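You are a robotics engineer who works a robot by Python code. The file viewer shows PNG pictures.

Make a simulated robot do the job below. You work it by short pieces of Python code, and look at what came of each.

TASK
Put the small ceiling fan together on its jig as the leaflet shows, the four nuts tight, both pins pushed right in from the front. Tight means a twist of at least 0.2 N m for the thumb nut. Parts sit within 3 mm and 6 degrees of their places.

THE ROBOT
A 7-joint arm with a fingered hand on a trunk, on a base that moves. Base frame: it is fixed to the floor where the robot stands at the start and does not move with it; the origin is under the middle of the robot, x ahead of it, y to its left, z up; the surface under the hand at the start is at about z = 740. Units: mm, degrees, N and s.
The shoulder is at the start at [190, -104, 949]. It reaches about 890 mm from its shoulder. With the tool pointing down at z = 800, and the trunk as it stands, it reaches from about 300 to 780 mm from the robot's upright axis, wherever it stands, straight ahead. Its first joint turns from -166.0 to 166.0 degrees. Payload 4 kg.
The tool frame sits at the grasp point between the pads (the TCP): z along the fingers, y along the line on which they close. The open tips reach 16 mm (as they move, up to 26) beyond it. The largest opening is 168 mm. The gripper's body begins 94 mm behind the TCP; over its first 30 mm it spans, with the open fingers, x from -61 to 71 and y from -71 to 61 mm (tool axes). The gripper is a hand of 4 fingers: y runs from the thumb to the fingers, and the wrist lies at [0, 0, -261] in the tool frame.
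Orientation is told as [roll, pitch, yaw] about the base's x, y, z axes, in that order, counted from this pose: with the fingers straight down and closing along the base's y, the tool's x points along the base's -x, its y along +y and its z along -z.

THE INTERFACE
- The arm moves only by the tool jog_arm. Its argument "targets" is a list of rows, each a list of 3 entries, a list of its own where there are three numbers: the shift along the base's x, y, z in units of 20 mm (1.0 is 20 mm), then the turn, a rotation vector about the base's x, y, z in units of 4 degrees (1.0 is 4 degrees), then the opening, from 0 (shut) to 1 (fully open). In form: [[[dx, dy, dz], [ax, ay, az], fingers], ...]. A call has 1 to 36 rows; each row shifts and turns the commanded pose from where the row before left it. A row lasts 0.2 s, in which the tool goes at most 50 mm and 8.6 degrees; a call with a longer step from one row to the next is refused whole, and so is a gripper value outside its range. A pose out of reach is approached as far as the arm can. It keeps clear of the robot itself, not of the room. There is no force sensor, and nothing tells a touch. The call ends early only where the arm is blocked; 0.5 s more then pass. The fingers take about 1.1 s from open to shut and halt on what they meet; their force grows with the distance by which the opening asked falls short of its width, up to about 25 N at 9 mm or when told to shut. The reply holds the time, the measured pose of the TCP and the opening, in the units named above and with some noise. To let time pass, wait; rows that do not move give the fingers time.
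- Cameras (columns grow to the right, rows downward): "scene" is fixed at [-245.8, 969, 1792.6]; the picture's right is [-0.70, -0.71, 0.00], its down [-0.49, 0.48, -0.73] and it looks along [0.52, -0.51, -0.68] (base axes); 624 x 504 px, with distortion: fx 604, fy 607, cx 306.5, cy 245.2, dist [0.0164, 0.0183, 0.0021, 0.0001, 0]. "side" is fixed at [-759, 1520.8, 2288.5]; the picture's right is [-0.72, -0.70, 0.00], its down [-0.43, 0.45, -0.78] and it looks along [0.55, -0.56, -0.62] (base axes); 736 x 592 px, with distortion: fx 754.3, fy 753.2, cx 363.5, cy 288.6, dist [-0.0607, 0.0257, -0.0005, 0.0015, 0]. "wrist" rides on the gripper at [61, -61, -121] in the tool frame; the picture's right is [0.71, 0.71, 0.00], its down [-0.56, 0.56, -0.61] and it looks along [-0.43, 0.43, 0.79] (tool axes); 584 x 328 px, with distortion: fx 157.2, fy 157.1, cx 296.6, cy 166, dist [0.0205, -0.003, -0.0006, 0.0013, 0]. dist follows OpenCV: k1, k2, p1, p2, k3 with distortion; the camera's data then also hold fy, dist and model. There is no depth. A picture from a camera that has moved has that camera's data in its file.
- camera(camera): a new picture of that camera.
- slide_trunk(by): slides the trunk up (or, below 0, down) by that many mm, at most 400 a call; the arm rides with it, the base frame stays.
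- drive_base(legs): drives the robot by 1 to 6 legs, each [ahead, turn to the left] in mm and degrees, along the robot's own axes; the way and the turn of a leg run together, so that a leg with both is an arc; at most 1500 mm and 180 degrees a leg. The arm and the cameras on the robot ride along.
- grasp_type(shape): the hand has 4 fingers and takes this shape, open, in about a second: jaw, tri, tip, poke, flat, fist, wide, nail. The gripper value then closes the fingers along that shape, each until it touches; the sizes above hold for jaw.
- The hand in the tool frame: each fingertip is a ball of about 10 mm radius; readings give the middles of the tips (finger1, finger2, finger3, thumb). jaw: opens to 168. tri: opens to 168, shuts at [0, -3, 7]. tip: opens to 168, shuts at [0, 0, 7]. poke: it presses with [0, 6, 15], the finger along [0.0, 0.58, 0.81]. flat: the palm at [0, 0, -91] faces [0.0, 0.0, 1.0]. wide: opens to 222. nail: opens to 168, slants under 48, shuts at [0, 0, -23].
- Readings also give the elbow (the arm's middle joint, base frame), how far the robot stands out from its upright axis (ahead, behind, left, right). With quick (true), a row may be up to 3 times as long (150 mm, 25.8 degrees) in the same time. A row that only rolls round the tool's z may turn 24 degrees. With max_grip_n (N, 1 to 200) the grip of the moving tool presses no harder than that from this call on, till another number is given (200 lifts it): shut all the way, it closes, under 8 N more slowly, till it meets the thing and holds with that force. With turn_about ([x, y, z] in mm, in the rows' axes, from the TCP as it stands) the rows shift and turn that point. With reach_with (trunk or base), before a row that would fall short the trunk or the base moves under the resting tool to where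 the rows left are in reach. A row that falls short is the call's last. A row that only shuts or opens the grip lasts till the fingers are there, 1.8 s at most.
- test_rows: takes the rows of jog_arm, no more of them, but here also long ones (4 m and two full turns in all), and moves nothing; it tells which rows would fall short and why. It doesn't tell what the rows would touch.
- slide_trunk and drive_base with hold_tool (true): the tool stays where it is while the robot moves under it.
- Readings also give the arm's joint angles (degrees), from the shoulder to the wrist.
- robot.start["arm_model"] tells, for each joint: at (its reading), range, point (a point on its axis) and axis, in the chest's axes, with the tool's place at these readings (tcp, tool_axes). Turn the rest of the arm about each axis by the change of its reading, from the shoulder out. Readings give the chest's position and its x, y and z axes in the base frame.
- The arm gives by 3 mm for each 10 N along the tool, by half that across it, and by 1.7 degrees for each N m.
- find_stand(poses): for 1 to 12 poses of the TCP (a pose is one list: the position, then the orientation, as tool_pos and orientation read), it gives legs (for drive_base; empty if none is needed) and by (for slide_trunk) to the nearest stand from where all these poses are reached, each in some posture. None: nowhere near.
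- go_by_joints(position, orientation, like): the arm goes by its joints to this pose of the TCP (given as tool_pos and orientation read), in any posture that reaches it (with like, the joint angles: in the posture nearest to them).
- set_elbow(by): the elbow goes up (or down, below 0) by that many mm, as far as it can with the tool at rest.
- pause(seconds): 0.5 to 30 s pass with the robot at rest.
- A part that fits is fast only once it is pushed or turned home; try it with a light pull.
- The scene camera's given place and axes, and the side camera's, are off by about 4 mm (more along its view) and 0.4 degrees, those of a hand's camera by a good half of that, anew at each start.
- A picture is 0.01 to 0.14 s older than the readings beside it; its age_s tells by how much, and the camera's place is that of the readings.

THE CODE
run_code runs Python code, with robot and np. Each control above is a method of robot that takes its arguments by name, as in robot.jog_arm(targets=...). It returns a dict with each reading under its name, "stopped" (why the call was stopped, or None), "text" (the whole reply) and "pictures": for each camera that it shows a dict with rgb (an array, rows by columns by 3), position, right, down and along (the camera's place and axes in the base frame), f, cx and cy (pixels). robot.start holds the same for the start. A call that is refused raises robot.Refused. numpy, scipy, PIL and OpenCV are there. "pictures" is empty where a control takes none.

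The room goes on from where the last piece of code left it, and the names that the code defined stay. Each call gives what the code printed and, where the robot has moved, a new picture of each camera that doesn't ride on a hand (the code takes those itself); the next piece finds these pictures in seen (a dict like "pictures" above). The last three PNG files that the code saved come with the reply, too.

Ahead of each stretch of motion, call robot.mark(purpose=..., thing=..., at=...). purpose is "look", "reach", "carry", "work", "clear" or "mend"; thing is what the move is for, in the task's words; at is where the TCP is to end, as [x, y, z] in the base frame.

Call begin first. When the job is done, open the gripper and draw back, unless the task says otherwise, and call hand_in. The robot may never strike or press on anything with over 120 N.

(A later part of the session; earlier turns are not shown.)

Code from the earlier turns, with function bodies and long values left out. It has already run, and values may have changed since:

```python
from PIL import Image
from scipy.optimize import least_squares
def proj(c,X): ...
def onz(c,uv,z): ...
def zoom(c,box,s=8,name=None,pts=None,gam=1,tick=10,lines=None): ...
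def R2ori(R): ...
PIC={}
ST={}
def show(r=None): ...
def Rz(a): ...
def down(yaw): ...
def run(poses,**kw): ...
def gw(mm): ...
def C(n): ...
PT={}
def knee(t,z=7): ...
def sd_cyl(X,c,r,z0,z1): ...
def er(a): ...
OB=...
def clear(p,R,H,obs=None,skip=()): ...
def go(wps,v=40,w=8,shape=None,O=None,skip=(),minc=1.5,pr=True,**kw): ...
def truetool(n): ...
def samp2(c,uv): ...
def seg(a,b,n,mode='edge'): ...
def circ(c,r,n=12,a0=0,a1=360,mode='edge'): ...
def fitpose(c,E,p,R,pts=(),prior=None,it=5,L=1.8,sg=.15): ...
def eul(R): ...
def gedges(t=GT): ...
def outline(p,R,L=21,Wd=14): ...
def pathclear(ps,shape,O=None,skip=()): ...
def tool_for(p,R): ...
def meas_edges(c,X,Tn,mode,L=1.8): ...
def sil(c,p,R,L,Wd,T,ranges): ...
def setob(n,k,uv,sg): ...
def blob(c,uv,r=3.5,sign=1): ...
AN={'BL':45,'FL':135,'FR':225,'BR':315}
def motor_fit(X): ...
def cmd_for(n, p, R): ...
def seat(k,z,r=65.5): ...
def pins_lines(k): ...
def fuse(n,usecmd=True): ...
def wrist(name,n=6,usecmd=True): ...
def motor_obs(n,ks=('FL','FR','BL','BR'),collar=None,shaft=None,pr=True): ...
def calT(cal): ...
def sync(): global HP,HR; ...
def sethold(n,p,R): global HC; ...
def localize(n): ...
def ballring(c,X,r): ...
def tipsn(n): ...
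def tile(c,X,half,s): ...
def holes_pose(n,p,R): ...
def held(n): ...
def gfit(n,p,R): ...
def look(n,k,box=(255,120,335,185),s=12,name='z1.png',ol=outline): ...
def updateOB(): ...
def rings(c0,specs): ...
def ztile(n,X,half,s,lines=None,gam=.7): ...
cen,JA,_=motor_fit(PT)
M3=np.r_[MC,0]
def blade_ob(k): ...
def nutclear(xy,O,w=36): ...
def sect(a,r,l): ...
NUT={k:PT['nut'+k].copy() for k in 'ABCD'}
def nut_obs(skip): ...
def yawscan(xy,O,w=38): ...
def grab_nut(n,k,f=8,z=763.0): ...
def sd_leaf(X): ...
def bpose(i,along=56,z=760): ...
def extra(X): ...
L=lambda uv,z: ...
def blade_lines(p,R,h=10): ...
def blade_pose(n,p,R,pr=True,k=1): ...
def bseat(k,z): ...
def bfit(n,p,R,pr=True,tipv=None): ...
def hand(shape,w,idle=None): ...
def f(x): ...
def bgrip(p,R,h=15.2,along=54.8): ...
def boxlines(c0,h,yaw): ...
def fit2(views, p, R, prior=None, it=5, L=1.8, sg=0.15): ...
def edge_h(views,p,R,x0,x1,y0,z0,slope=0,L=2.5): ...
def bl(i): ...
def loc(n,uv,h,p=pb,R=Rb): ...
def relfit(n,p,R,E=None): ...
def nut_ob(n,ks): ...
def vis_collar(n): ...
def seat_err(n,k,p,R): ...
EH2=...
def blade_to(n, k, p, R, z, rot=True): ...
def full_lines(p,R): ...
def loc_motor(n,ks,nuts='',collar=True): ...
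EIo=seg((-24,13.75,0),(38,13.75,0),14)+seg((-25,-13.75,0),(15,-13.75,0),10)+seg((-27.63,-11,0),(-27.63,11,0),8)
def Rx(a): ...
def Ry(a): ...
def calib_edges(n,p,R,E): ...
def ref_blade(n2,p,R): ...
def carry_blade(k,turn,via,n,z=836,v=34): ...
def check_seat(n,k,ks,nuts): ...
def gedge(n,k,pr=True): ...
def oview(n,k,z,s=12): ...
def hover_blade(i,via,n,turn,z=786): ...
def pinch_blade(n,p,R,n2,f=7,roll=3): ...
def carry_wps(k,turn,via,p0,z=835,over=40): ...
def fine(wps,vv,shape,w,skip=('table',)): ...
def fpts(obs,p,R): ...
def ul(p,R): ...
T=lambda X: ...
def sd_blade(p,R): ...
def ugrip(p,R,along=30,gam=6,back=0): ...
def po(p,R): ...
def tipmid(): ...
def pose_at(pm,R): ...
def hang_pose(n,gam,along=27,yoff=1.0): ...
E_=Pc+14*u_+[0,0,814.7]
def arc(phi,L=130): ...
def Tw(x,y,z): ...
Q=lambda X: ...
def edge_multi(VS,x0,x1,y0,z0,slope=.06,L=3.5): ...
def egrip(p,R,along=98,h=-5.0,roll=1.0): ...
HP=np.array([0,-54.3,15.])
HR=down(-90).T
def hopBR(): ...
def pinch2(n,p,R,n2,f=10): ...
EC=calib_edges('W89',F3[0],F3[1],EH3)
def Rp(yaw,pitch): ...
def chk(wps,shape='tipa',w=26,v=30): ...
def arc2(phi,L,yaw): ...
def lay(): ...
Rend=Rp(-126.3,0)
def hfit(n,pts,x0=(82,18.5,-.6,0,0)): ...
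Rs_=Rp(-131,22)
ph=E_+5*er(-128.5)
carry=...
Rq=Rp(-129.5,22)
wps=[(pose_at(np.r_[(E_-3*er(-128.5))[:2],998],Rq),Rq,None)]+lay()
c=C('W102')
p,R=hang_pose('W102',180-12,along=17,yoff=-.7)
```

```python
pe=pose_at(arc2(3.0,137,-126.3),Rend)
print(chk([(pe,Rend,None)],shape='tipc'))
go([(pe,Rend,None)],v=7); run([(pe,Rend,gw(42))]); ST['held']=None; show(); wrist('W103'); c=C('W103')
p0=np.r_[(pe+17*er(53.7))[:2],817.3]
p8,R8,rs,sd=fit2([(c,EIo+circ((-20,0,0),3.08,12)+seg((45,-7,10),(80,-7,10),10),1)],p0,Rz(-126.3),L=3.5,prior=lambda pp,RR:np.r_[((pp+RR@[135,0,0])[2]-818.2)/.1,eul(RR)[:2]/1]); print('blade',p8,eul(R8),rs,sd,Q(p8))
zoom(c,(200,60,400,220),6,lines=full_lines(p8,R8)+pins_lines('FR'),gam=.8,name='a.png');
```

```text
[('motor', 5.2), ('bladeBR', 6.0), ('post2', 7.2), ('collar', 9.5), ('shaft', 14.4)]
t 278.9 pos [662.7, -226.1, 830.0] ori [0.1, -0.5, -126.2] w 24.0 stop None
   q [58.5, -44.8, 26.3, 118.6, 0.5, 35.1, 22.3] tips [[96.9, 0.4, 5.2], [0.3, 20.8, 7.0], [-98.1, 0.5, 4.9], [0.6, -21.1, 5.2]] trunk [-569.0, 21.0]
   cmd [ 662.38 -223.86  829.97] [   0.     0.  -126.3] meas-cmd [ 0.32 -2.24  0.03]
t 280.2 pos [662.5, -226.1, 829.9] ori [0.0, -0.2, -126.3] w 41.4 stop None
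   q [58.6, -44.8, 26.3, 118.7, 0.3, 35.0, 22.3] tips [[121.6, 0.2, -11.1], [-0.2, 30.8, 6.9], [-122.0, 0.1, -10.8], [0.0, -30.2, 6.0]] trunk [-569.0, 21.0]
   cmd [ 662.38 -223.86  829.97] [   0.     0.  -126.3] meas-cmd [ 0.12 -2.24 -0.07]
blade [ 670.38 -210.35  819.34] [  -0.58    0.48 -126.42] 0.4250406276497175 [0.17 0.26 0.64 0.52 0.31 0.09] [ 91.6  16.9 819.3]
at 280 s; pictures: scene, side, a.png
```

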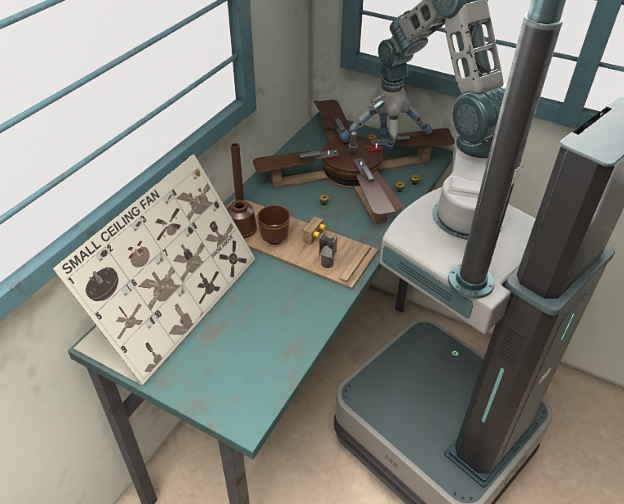

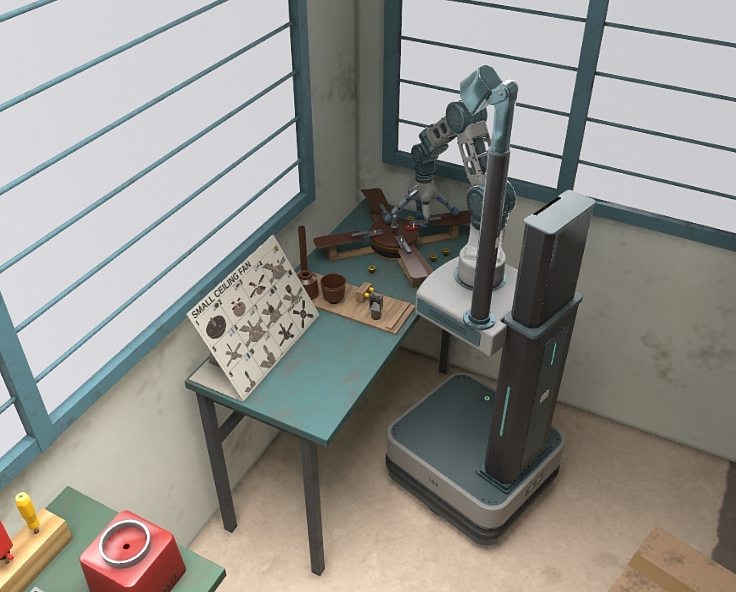

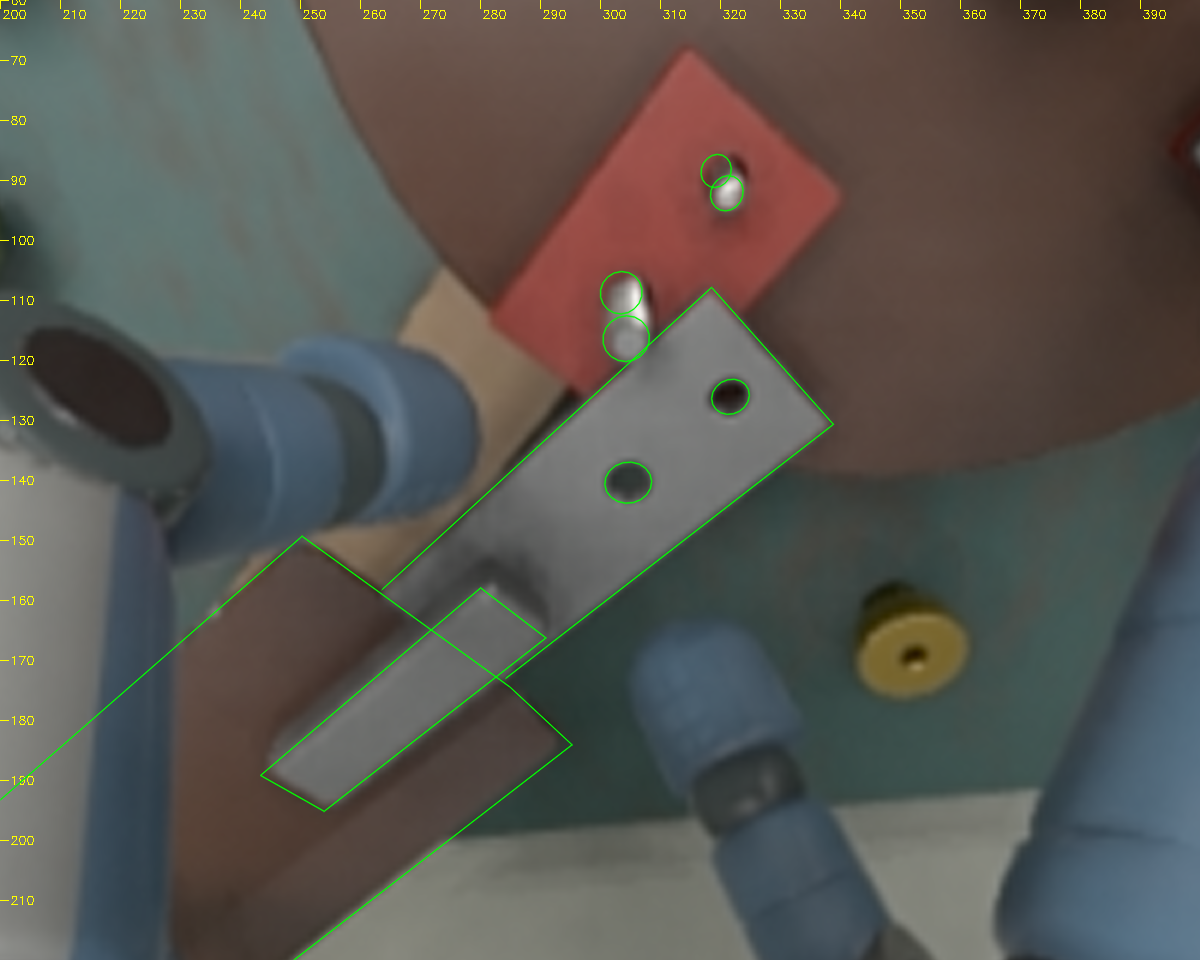

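```python
p8[2]=817.8; R8=Rz(eul(R8)[2])
Rg=R8@Ry(.4)@down(-90); pg=p8+R8@[54.5,0.5,6.6]-Rg@[0,0,7]
robot.mark(purpose='reach',thing='blade',at=[float(x) for x in pg])
O=dict(OB); O['b4']=sd_blade(p8,R8)
wps=[(ST['cp']+[-4,-6,19],None,gw(50)),(np.r_[pg[:2]+[0,1.5],852],-45,gw(70)),(np.r_[pg[:2]+[0,1.5],848],Rg,None)]
go(wps,v=[12,20,20],w=8.3,shape='tip',O=O,minc=1.0); wrist('W104'); c=C('W104')
loc_motor('W104',('FL','FR','BL','BR'),'',collar=True); c=C('W104')
p9,R9,rs,sd=fit2([(c,EH2,1)],p8,R8,L=3.0,prior=lambda pp,RR:np.r_[(pp[2]-817.8)/.05,eul(RR)[:2]/.1]); print('blade',p9,eul(R9),rs,sd,Q(p9))
zoom(c,(190,20,400,200),6,lines=full_lines(p9,R9)+pins_lines('FR'),gam=.8,name='a.png');
```

```text
clearance (np.float64(7.5), 'b4', 0)
t 283.5 pos [637.7, -254.4, 848.0] ori [-0.3, -0.4, 143.2] w 69.4 stop None
   q [55.0, -32.9, 20.4, 123.4, -0.5, 36.5, 105.0] tips [[124.3, 0.1, -12.7], [0.0, 43.6, 7.0], [-124.0, 0.5, -12.0], [-0.6, -43.9, 8.1]] trunk [-569.0, 21.0]
   cmd [ 638.39 -253.04  848.  ] [ -0.4    0.   143.58] meas-cmd [-0.69 -1.36  0.  ]
W104 [('FL', array([-1.24, -0.57])), ('FR', array([-1.68, -0.6 ])), ('collar', array([0.44, 0.71]), np.float64(0.25))]
W104 dp [-0.34 -0.79  0.06  0.01 -0.   -0.02] res [-0.  -0.   0.6 -0.  -0.1  0.1] err [-0.45 -1.33 -0.19]
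blade [ 670.58 -211.47  817.8 ] [   0.01   -0.05 -125.96] 0.42840436296061557 [0.05 0.05 0.05 0.11 0.11 0.15] [ 92.5  17.6 817.8]
at 284 s; pictures: scene, side, a.png
```

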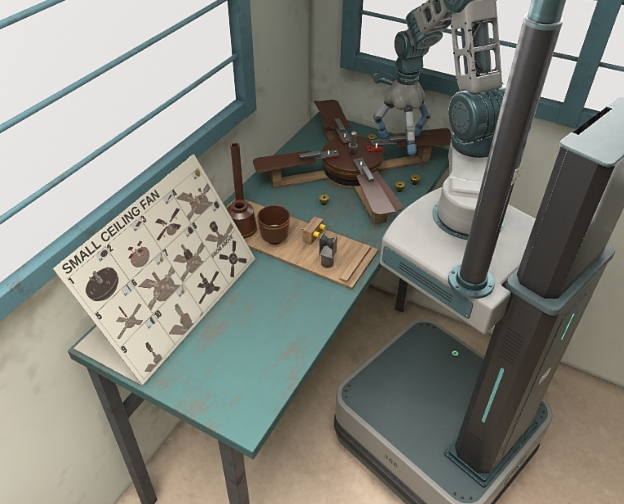

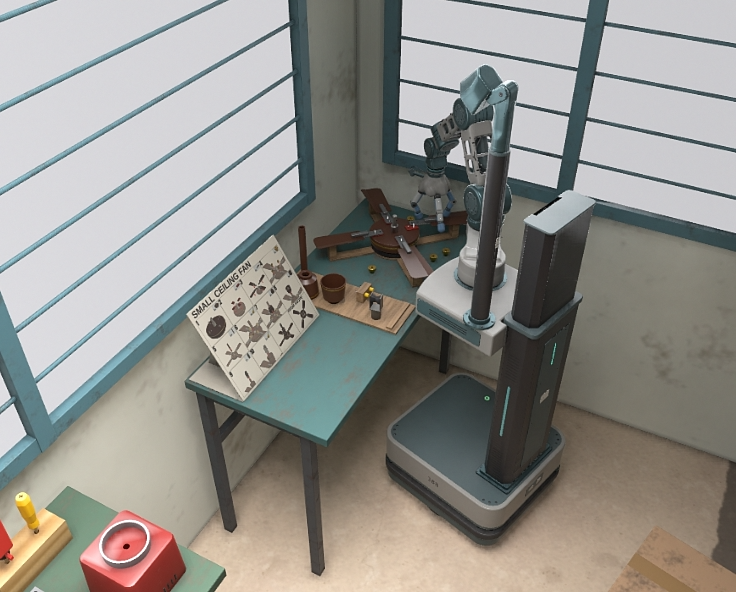

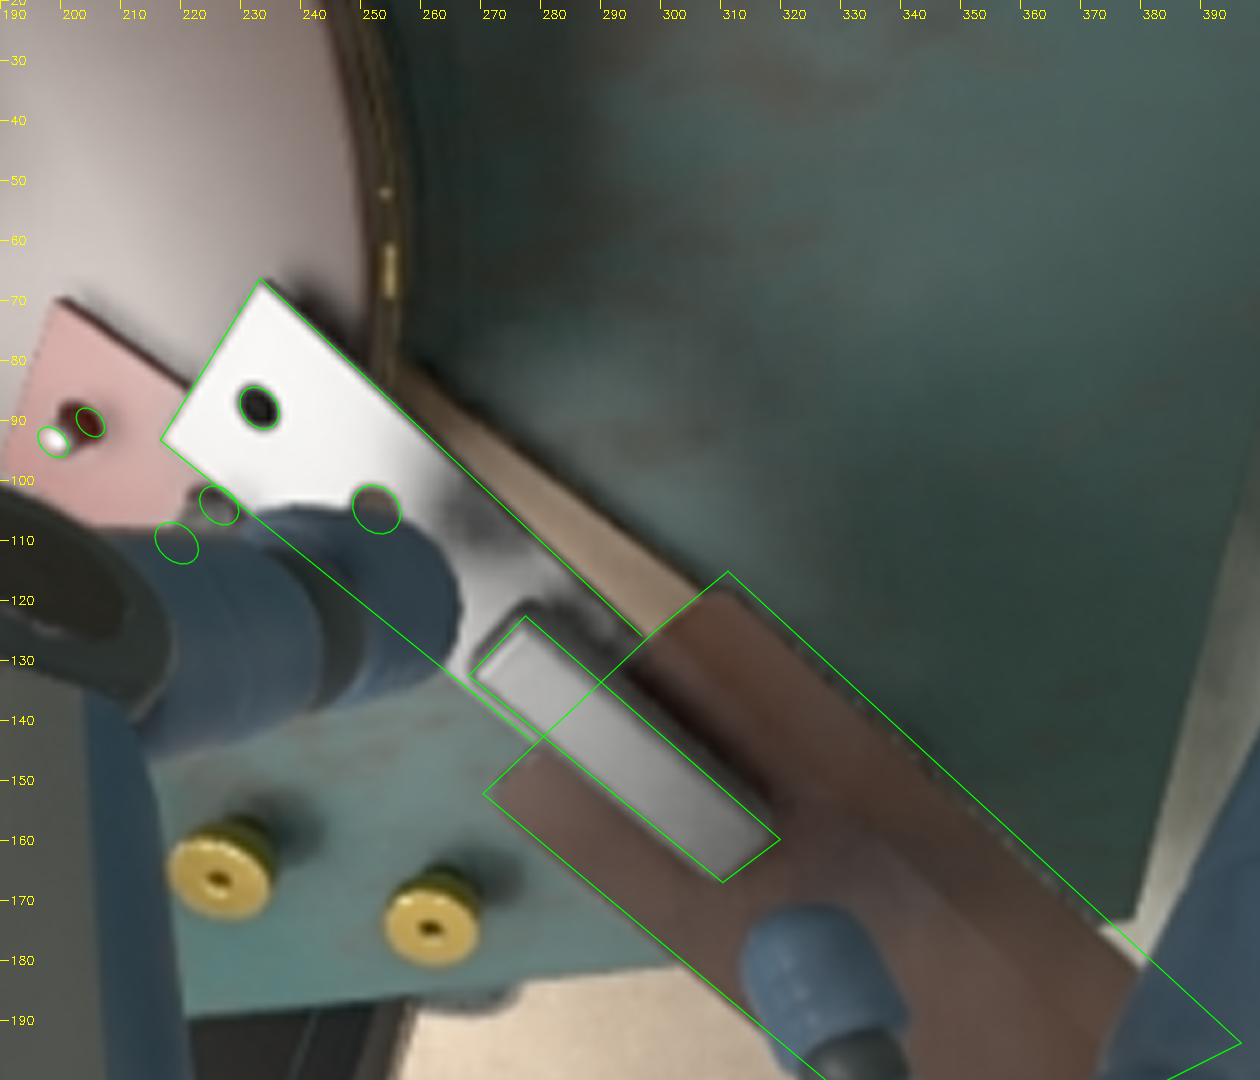

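```python
p1,R1=pinch2('W104',p9,R9,'W105')
robot.mark(purpose='carry',thing='blade',at=[639.,-233.,831.])
pt,Rt=truetool('W105'); cp,cR=PIC['W105']['cmd']
ps,Rs=bseat('FR',836.0); D=Rz(eul(Rs)[2]-eul(R1)[2])
lift1=ST['cp']+[0,0,19.5]
go([(ST['cp']+[0,0,8],None,None),(lift1,None,None)],v=[4,7]); wrist('W106'); c=C('W106')
p2,R2=relfit('W106',p1+(truetool('W106')[0]-pt),R1,EH2); print(p2,eul(R2))
zoom(c,(190,20,400,200),6,lines=full_lines(p2,R2)+pins_lines('FR'),gam=.8,name='a.png');
```

```text
t 284.8 pos [639.7, -255.4, 832.9] ori [-0.1, -0.3, 143.9] w 70.6 stop None
   q [54.7, -32.6, 23.1, 123.2, -0.3, 33.9, 104.3] tips [[124.3, 0.1, -12.7], [0.1, 44.1, 6.1], [-124.0, 0.5, -12.0], [0.0, -43.8, 5.4]] trunk [-569.0, 21.0]
   cmd [ 639.42 -254.58  831.64] [ -0.35   0.01 144.04] meas-cmd [ 0.28 -0.82  1.26]
t 286.8 pos [639.3, -255.5, 832.9] ori [0.0, -0.2, 143.9] w 59.5 stop None
   q [54.6, -32.6, 23.2, 123.2, -0.2, 33.8, 104.3] tips [[103.7, -0.2, 1.6], [0.3, 39.2, 6.6], [-103.7, -0.1, 1.7], [0.3, -36.6, 5.4]] trunk [-569.0, 21.0]
   cmd [ 639.42 -254.58  831.64] [ -0.35   0.01 144.04] meas-cmd [-0.12 -0.92  1.26]
flat fit [ 670.51 -212.12  817.8 ] [   0.01   -0.05 -125.87] 0.5214534479537688 in tool [ -0.22 -52.9   14.53] err [ 0.14 -0.46  0.62] tips [[92.11  0.2   7.72]
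 [16.32  0.49  9.09]]
t 288.2 pos [637.4, -254.8, 849.8] ori [-0.4, -0.3, 143.9] w 59.0 stop None
   q [54.7, -32.3, 19.9, 123.4, -0.6, 37.0, 104.2] tips [[98.1, 0.4, 5.8], [0.3, 39.2, 6.6], [-97.0, 0.5, 5.1], [0.3, -36.6, 5.4]] trunk [-569.0, 21.0]
   cmd [ 639.42 -254.58  851.14] [ -0.35   0.01 144.04] meas-cmd [-2.02 -0.22 -1.34]
W106 blade in tool [ -0.62 -53.81  14.9 ] [-7.98 -8.96  3.93] res 0.59
[ 669.72 -210.85  835.85] [  -8.25   -8.53 -122.1 ]
at 288 s; pictures: scene, side, a.png
```

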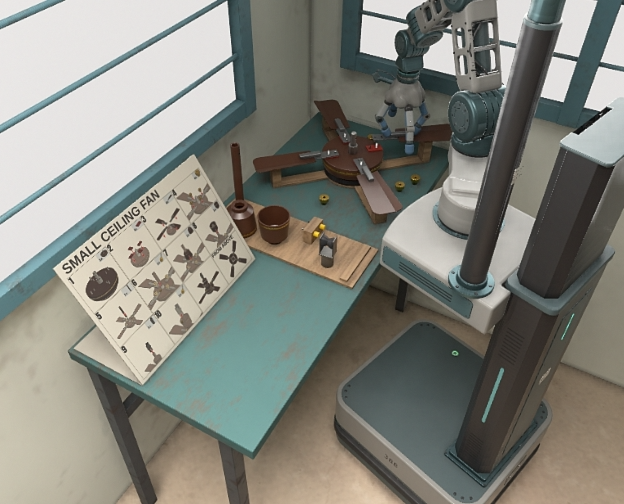

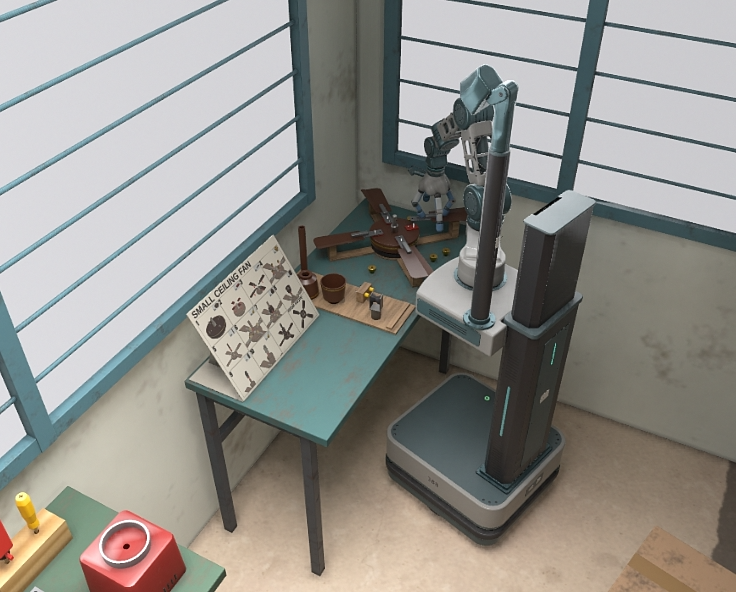

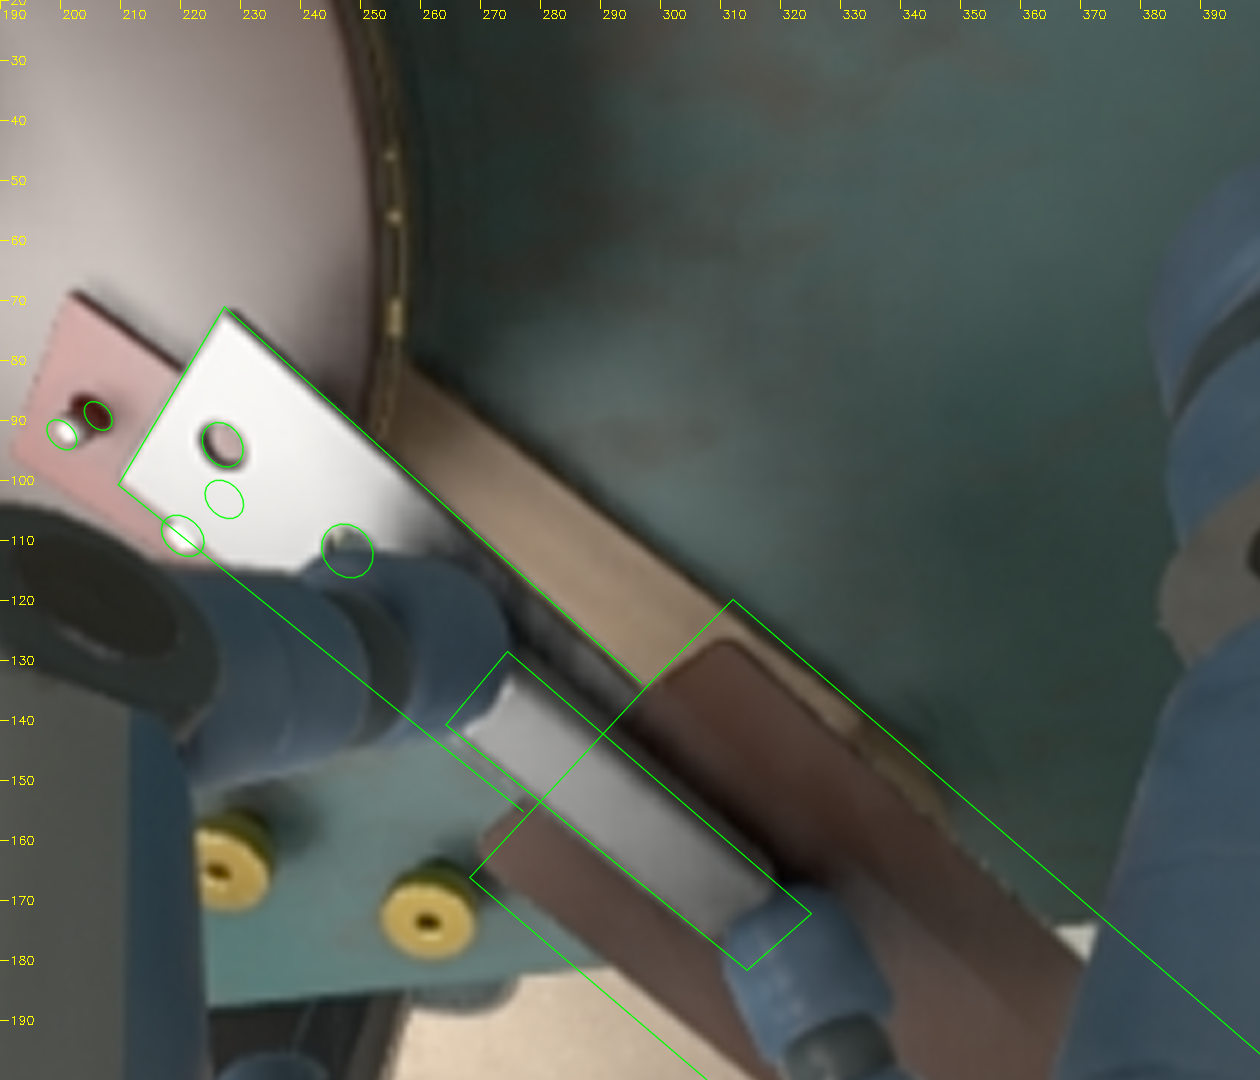

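```python
def hfit2(n,E=None,tilt=1.0):
    p0,R0=held(n); e0=eul(R0); c=C(n)
    p,R,rs,sd=fit2([(c,E or EC,1)],p0,R0,L=2.5,prior=lambda pp,RR:np.r_[(pp[2]-p0[2])/.2,(eul(RR)[:2]-e0[:2])/tilt])
    pt,Rt=truetool(n); print(n,'in tool',Rt.T@(p-pt),eul((Rt@down(-90).T).T@R),'res %.2f'%rs,'world',p,eul(R)); return p,R
print(HP,eul((down(-90).T).T@HR))
for n in ['W91','W92','W106']: pp_,RR_=hfit2(n,tilt=.3)
Image.fromarray(np.hstack([zoom(C('W106'),(200,60,340,200),6,lines=full_lines(pp_,RR_),gam=.8),zoom(C('W92'),(200,60,340,200),6,lines=full_lines(*hfit2('W92',tilt=.3)),gam=.6)])).save('a.png')
```

```text
[  0.08 -52.91  13.83] [ 0.16 -0.27  0.23]
W91 in tool [ -0.17 -52.88  13.51] [ 0.32  1.5  -0.64] res 0.63 world [ 762.56 -156.22  835.77] [ -0.18   1.56 -29.3 ]
W92 in tool [ -0.22 -52.59  13.46] [ 1.15  1.   -0.18] res 0.71 world [ 762.88 -155.24  821.45] [  0.64   1.12 -28.87]
W106 in tool [  0.3  -52.59  13.31] [-0.3  0.5 -0. ] res 0.68 world [ 669.75 -212.4   837.42] [  -0.6     0.91 -126.07]
W92 in tool [ -0.22 -52.59  13.46] [ 1.15  1.   -0.18] res 0.71 world [ 762.88 -155.24  821.45] [  0.64   1.12 -28.87]
at 288 s; pictures: a.png
```

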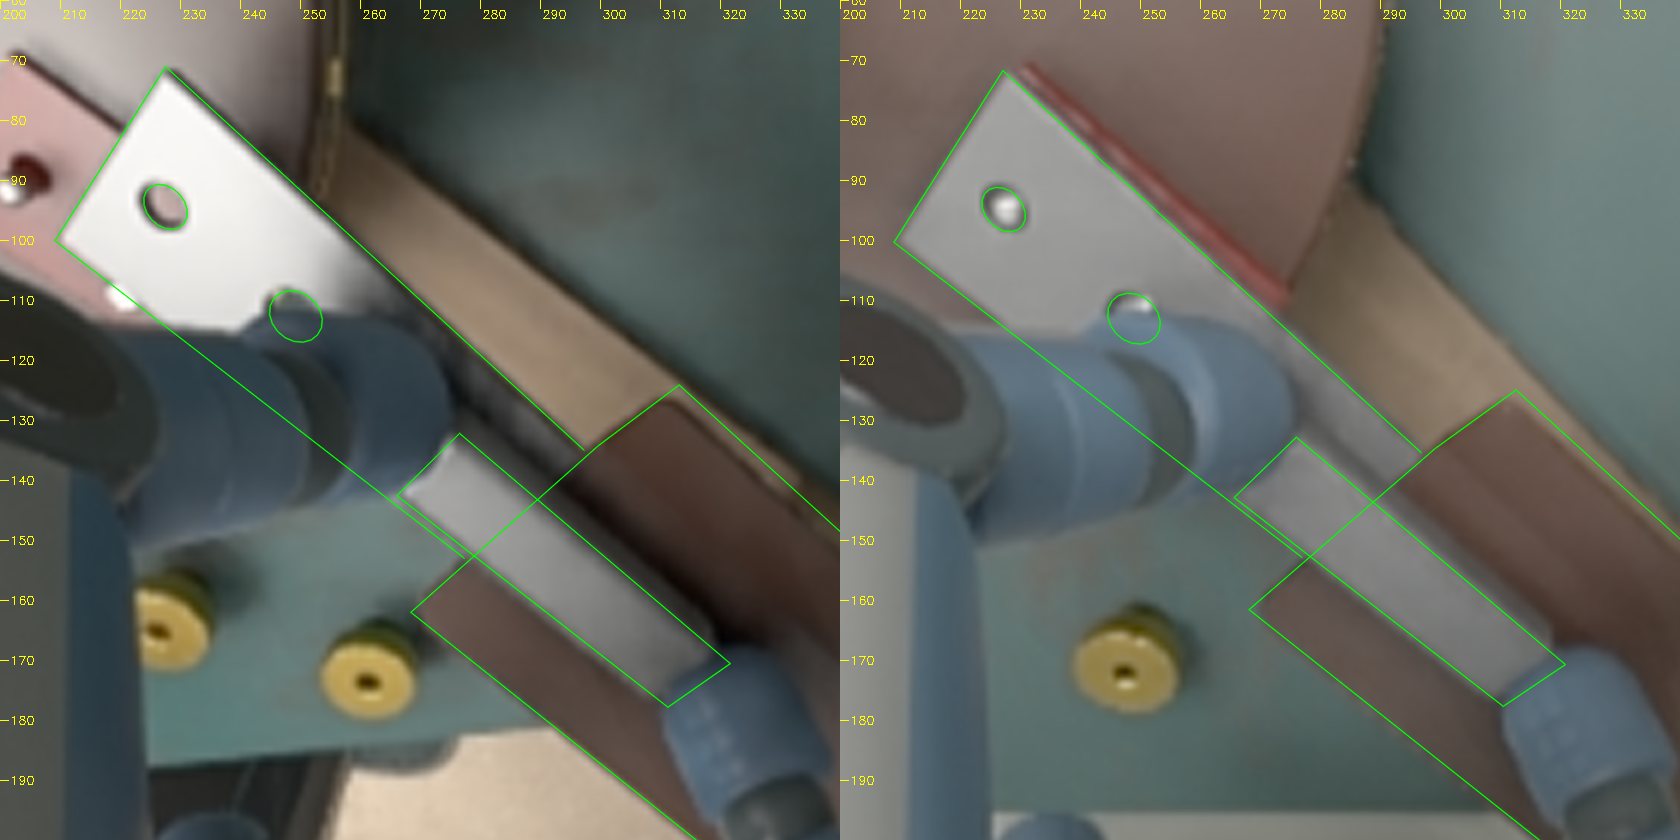

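```python
loc_motor('W106',('FL','FR'),'',collar=True)
pt,Rt=truetool('W106'); p2=pt+Rt@(HP+[0.2,0.1,0]); R2=Rt@HR
pc,cR=blade_to('W106','FR',p2,R2,835.5); print(pc,R2ori(cR))
go([(pc,cR,None)],v=8,w=3); wrist('W107')
loc_motor('W107',('FL','BL','BR'),'',collar=True)
pt,Rt=truetool('W107'); p3=pt+Rt@(HP+[0.2,0.1,0]); R3=Rt@HR; seat_err('W107','FR',p3,R3)
c=C('W107'); print(p3[2])
ex=[np.array([PT['collar']+13.05*er(a) for a in range(0,361,15)])]+sum([pins_lines(k) for k in ('FL','BL','BR')],[])
zoom(c,(90,0,340,190),5,lines=full_lines(p3,R3)+ex,gam=.8,name='a.png');
```

```text
W106 [('FL', array([ 0.42, -0.26])), ('FR', array([-0.06, -0.09])), ('collar', array([ 0.24, -0.5 ]), np.float64(0.23))]
W106 dp [-0.08  0.02  0.37 -0.02 -0.   -0.01] res [-0.   0.   0.3 -0.1 -0.1  0.1] err [-0.96 -0.23 -0.41]
[ 640.33 -231.15  849.5 ] [ -0.2    0.15 151.52]
t 289.3 pos [639.7, -232.6, 848.7] ori [-0.3, -0.4, 151.4] w 59.0 stop None
   q [53.4, -34.6, 19.0, 125.2, -0.4, 36.1, 100.0] tips [[98.1, 0.4, 5.8], [0.3, 39.2, 6.6], [-97.0, 0.5, 5.1], [0.3, -36.6, 5.4]] trunk [-569.0, 21.0]
   cmd [ 640.33 -231.15  849.5 ] [ -0.2    0.15 151.52] meas-cmd [-0.63 -1.45 -0.8 ]
W107 [('FL', array([-0.96, -0.27])), ('collar', array([-0.04,  0.93]), np.float64(0.35))]
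W107 dp [-0.03 -0.66 -0.22  0.01 -0.01  0.01] res [-0.2  0.   0.1 -0. ] err [-0.06 -1.21 -0.74]
  stud hole [0.43 1.2 ] dowel hole [0.43 1.2 ] z 835.2 eul [-0.16  0.03  0.01]
835.2012087824858
at 289 s; pictures: scene, side, a.png
```

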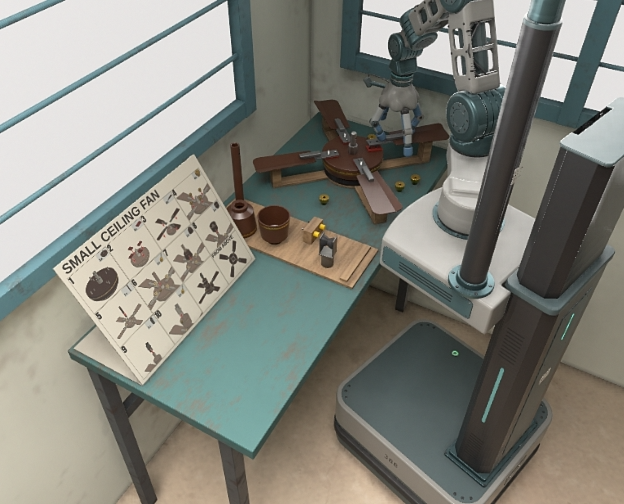

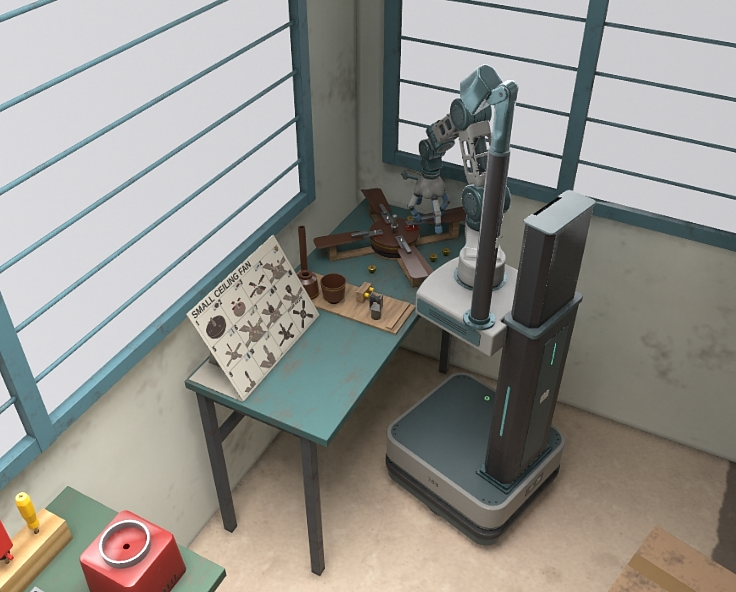

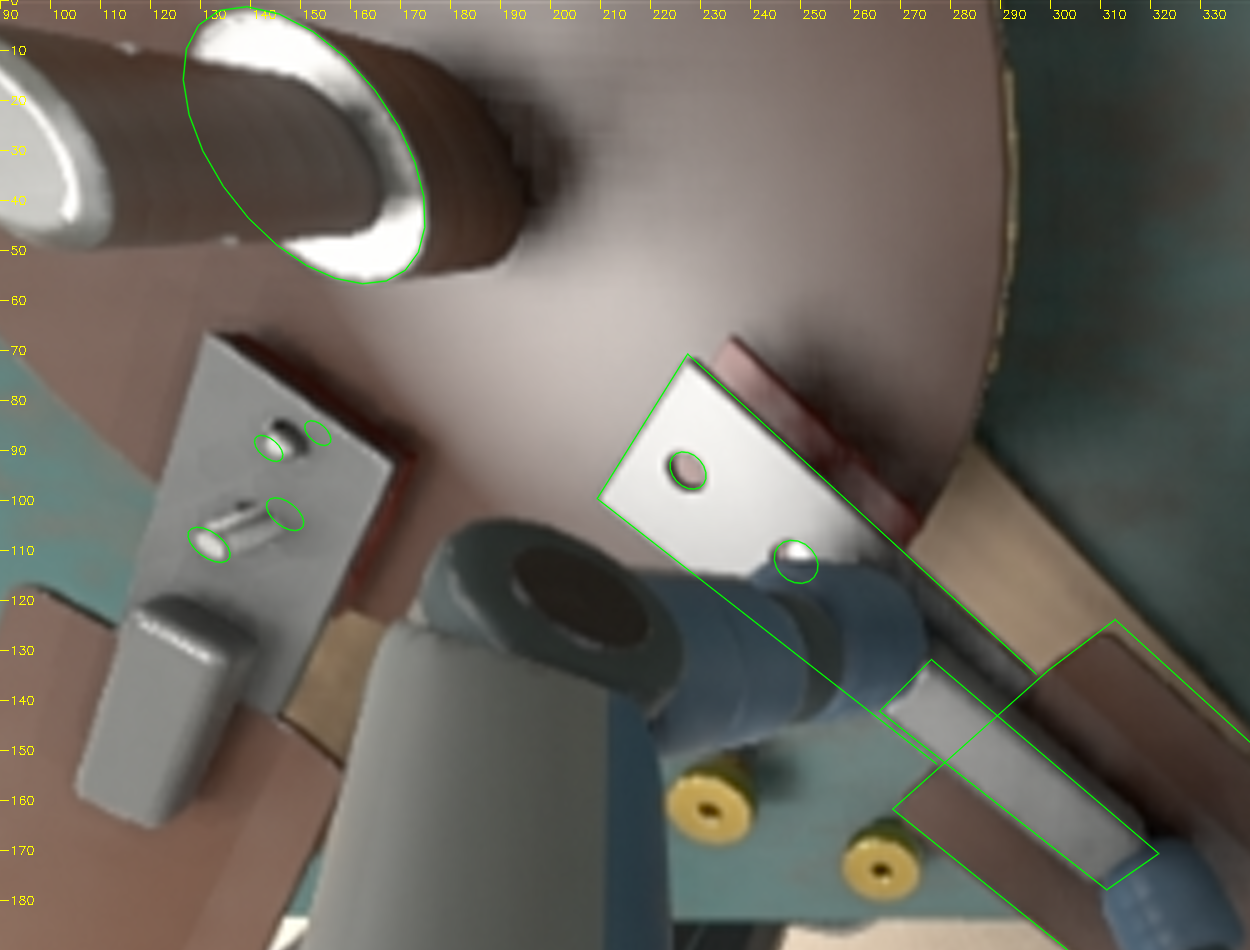

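```python
pc,cR=blade_to('W107','FR',p3,R3,833.3,rot=False); print(pc)
go([(pc,None,None)],v=3); wrist('W108')
loc_motor('W108',('FL','BL','BR'),'',collar=True)
pt,Rt=truetool('W108'); p3=pt+Rt@(HP+[0.2,0.1,0]); R3=Rt@HR; seat_err('W108','FR',p3,R3)
hfit2('W108',tilt=.3)
Image.fromarray(np.hstack([zoom(C('W108'),(200,60,300,140),8,gam=.9),zoom(C('W91'),(200,60,300,140),8,gam=.6)])).save('a.png')
```

```text
[ 639.47 -230.2   847.59]
t 289.8 pos [638.8, -231.6, 846.5] ori [-0.3, -0.4, 151.3] w 59.0 stop None
   q [53.4, -34.7, 19.0, 125.7, -0.4, 35.6, 100.3] tips [[98.1, 0.4, 5.8], [0.3, 39.2, 6.6], [-97.0, 0.5, 5.1], [0.3, -36.6, 5.4]] trunk [-569.0, 21.0]
   cmd [ 639.47 -230.2   847.59] [ -0.2    0.15 151.52] meas-cmd [-0.67 -1.4  -1.09]
W108 [('FL', array([-0.16,  0.1 ])), ('collar', array([-0.08,  0.67]), np.float64(0.27))]
W108 dp [-0.02 -0.33 -0.34  0.01 -0.    0.02] res [-0.6 -0.1  0.2  0. ] err [-0.64 -0.64 -0.59]
  stud hole [-0.23 -0.73] dowel hole [-0.23 -0.71] z 833.4 eul [-0.19  0.01 -0.04]
W108 in tool [  0.32 -52.59  13.34] [-0.21  0.36  0.12] res 0.59 world [ 664.27 -184.74  833.91] [  -0.56    0.63 -118.5 ]
at 290 s; pictures: scene, side, a.png
```

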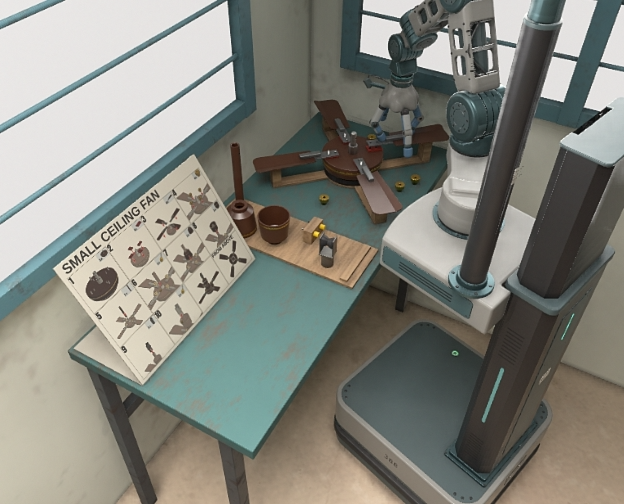

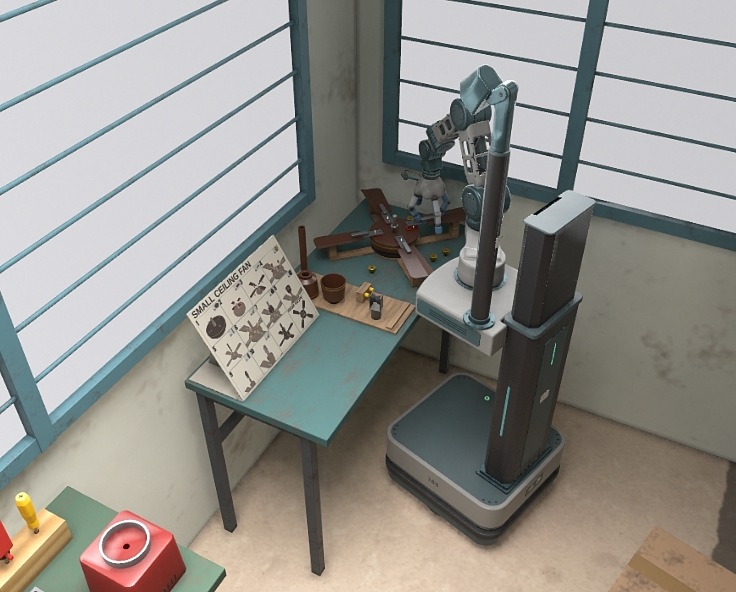

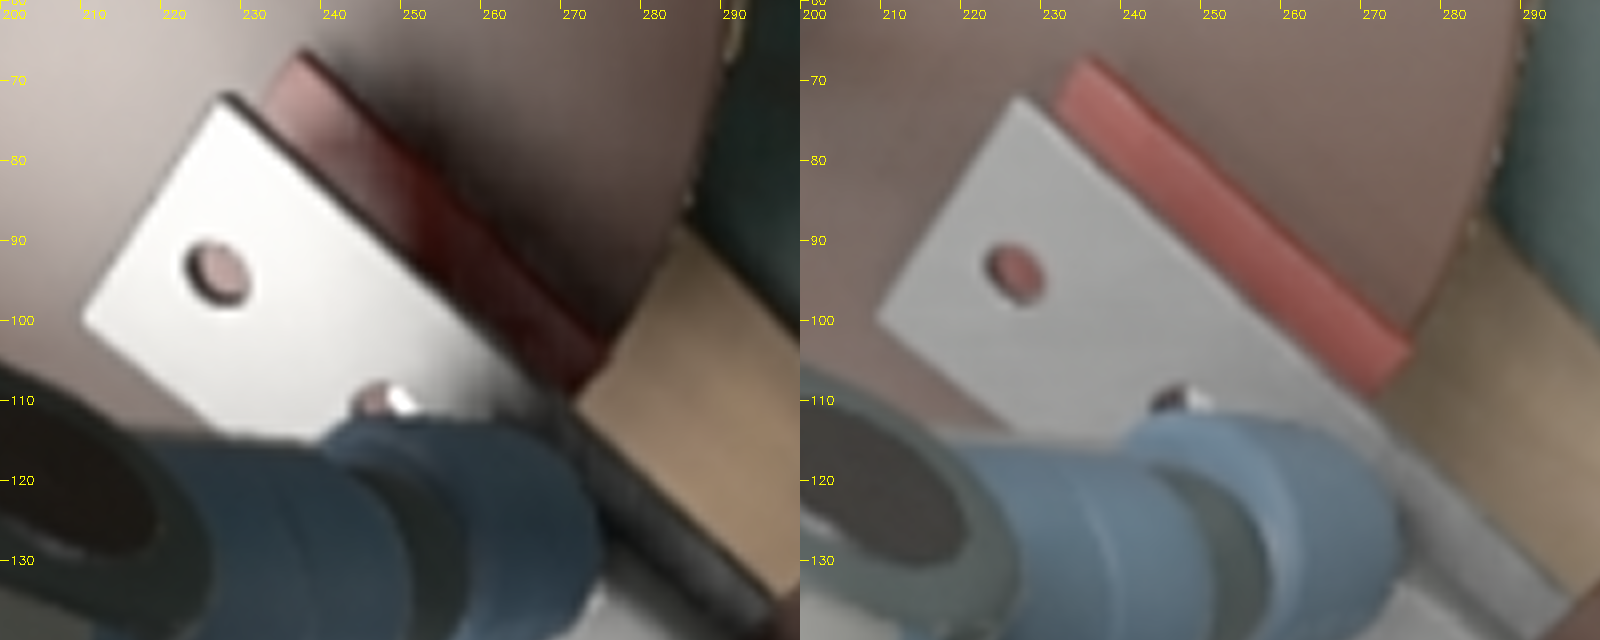

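```python
pa,_=blade_to('W108','FR',p3,R3,832.9,rot=False); pb_,_=blade_to('W108','FR',p3,R3,821.5,rot=False); print(pa,pb_)
go([(pa,None,None),(pb_,None,None)],v=[1.0,3.0]); wrist('W109')
Image.fromarray(np.hstack([zoom(C('W109'),(200,60,300,140),8,gam=.9),zoom(C('W92'),(200,60,300,140),8,gam=.6)])).save('a.png')
```

```text
[ 640.   -230.74  847.07] [ 640.   -230.74  835.67]
t 291.7 pos [640.0, -232.0, 839.6] ori [-0.1, -0.2, 151.7] w 51.2 stop None
   q [53.0, -34.7, 20.4, 125.7, 0.0, 34.1, 100.1] tips [[101.9, -0.3, 2.6], [0.5, 24.5, 2.0], [-100.5, -0.1, 2.9], [-0.4, -28.0, 4.1]] trunk [-569.0, 21.0]
   cmd [ 640.   -230.74  835.67] [ -0.2    0.15 151.52] meas-cmd [-0.   -1.26  3.93]
at 292 s; pictures: scene, side, a.png
```

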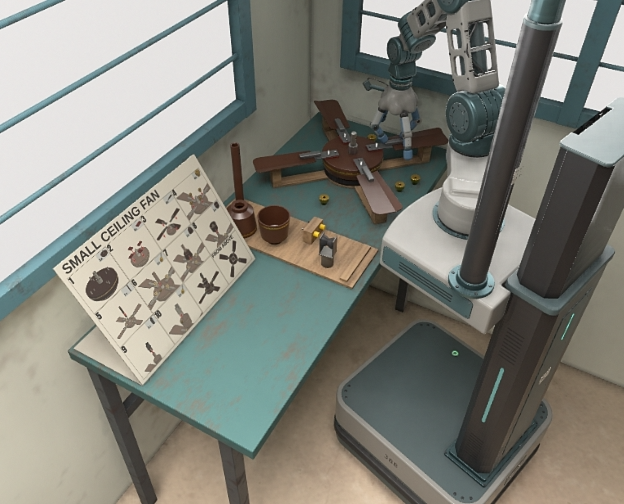

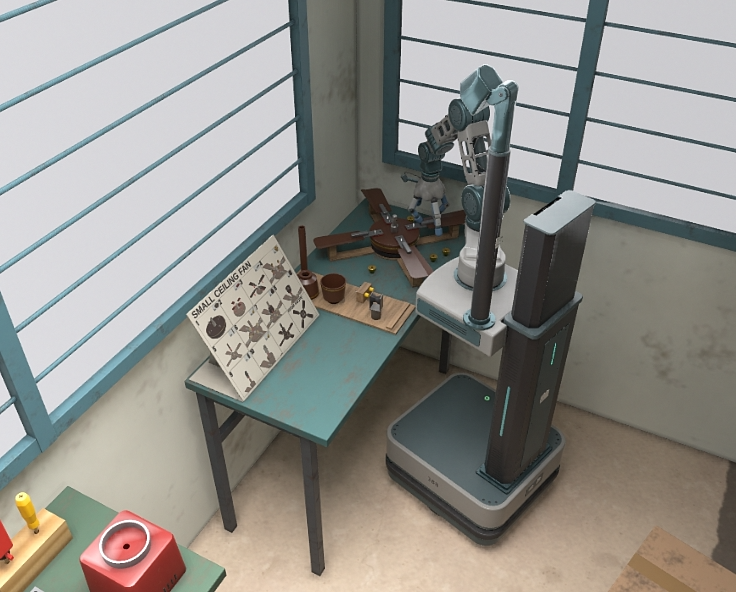

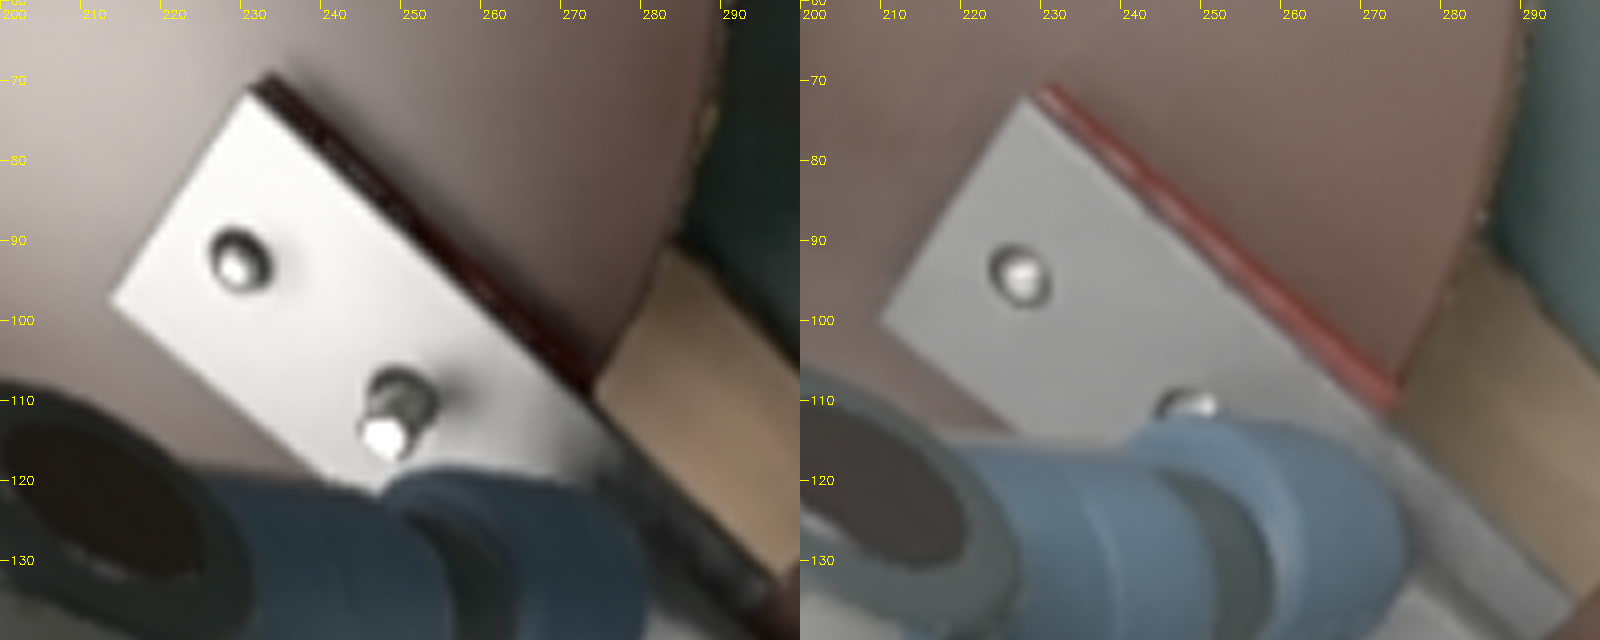

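```python
OB['bladeFR']=blade_ob('FR')
print(NUT,PT.keys())
```

```text
{'A': array([ 535.4 , -211.46,  762.6 ]), 'B': array([ 544.29, -153.67,  762.61]), 'C': array([651.55,  40.66, 762.6 ]), 'D': array([ 759.5, -278.8,  762.6])} dict_keys(['nutA', 'nutB', 'nutC', 'shaftTop', 'collar', 'studFRtop', 'studFLtop', 'studBLtop', 'studBRtop', 'dFR', 'dFL', 'dBL', 'dBR', 'postFL1', 'postFL2', 'postFL3', 'postFL4', 'pin1', 'nutD', 'trayBR', 'g1d', 'g1s', 'pin2', 'g2d', 'g2s', 'g3d', 'g3s', 'g4d', 'g4s', 'g1a', 'g1e', 'trayFR', 'shFR', 'shFL', 'blkFR', 'blkFL', 'fBL', 'fFL', 'b2d', 'b2s', 'b2c1', 'b2c2', 'rib2a', 'rib2b', 'rib2c', 'rib2d', 'b1s', 'b1d', 'nA', 'nB', 'nC', 'nD'])
at 292 s; pictures: none, as the robot has not moved
```

```python
def stud(k,z): return M3+72*er(JA+AN[k])+[0,0,z]
def exact_blades():
    return {'b'+k:sd_blade(*bseat(k,817.6)) for k in AN}
def dowels(): return {'d'+k:(lambda X,k=k:sd_cyl(X,M3+52*er(JA+AN[k]),2,740,822.5)) for k in AN}
O={k:OB[k] for k in ('collar','shaft','wallR','sillR','wallB','frame')}; O.update(exact_blades()); O.update(dowels())
print('knee',knee(21.2),knee(28))
for zc in (832.5,835,837,841):
    for w in (24,36):
        row=[]
        for th in range(0,46,5):
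            cl=clear(stud('FR',zc+6.5),down(JA+225+th),hand('jaw',w),O); d=dict((k,v) for v,k in cl); row.append('%d:%.1f/%.1f'%(th,d['bFR'],d['shaft']))
        print(zc,w,' '.join(row))
for k in 'ABCD':
    O2=dict(OB); O2.update(nut_obs(k if k!='B' else 'AB'))
    print(k,[(y,float(c[0]),c[1]) for y,c in yawscan(NUT[k],O2)])
```

```text
knee [ 56.19 -48.61] [ 60.76 -49.95]
832.5 24 0:-3.5/1.8 5:-3.4/2.3 10:-3.3/3.9 15:-3.0/6.6 20:-2.6/10.0 25:-1.8/14.0 30:-0.6/18.3 35:0.9/22.8 40:2.5/27.5 45:4.2/32.2
832.5 36 0:-4.9/-0.3 5:-4.9/0.4 10:-4.9/2.5 15:-4.9/5.7 20:-4.3/9.5 25:-3.0/13.7 30:-1.2/18.4 35:0.7/23.0 40:2.8/27.7 45:4.9/32.2
835 24 0:-1.4/3.8 5:-1.4/4.4 10:-1.3/5.8 15:-1.1/8.2 20:-0.7/11.4 25:-0.1/15.2 30:0.9/19.4 35:2.2/23.8 40:3.7/28.1 45:5.2/32.4
835 36 0:-2.4/0.6 5:-2.4/1.3 10:-2.4/3.3 15:-2.4/6.4 20:-2.0/10.1 25:-1.1/14.3 30:0.4/18.7 35:2.1/23.2 40:3.9/27.8 45:5.9/32.2
837 24 0:0.4/5.1 5:0.4/5.6 10:0.5/7.2 15:0.7/9.7 20:1.0/12.7 25:1.5/16.3 30:2.4/20.1 35:3.5/24.2 40:4.8/28.4 45:6.3/32.5
837 36 0:-0.4/1.5 5:-0.4/2.2 10:-0.4/4.1 15:-0.4/7.0 20:-0.1/10.6 25:0.7/14.7 30:1.9/19.0 35:3.4/23.5 40:5.1/27.8 45:6.9/32.2
841 24 0:4.1/6.9 5:4.2/7.4 10:4.2/8.8 15:4.4/11.1 20:4.6/14.0 25:5.0/17.4 30:5.6/21.1 35:6.6/24.9 40:7.6/28.7 45:8.9/32.7
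841 36 0:3.6/3.8 5:3.6/4.4 10:3.6/6.1 15:3.6/8.7 20:3.8/11.9 25:4.4/15.6 30:5.3/19.6 35:6.4/23.8 40:7.8/28.1 45:9.4/32.4
A [(0, 2.8, 'nutB'), (10, 5.7, 'nutB'), (20, 10.0, 'bladeFR'), (30, 4.3, 'bladeFR'), (40, 0.1, 'bladeFR'), (50, -2.3, 'bladeFR'), (60, -2.8, 'bladeFR'), (70, -1.5, 'bladeFR'), (80, 1.6, 'bladeFR')]
B [(0, -0.6, 'motor'), (10, -2.4, 'motor'), (20, -1.5, 'motor'), (30, 2.1, 'motor'), (40, 8.3, 'motor'), (50, 2.1, 'bladeFL'), (60, -0.1, 'bladeFL'), (70, -0.2, 'bladeFL'), (80, 1.6, 'bladeFL')]
C [(0, 11.9, 'motor'), (10, 8.7, 'motor'), (20, 8.4, 'motor'), (30, 10.8, 'motor'), (40, 15.8, 'motor'), (50, 19.1, 'bladeBL'), (60, 17.2, 'bladeBL'), (70, 17.2, 'bladeBL'), (80, 17.5, 'motor')]
D [(0, -1.5, 'sillR'), (10, -15.5, 'sillR'), (20, -19.6, 'sillR'), (30, -22.7, 'wallR'), (40, -30.2, 'wallR'), (50, -35.0, 'wallR'), (60, -37.0, 'wallR'), (70, -36.0, 'wallR'), (80, -32.1, 'wallR')]
at 292 s; pictures: none, as the robot has not moved
```

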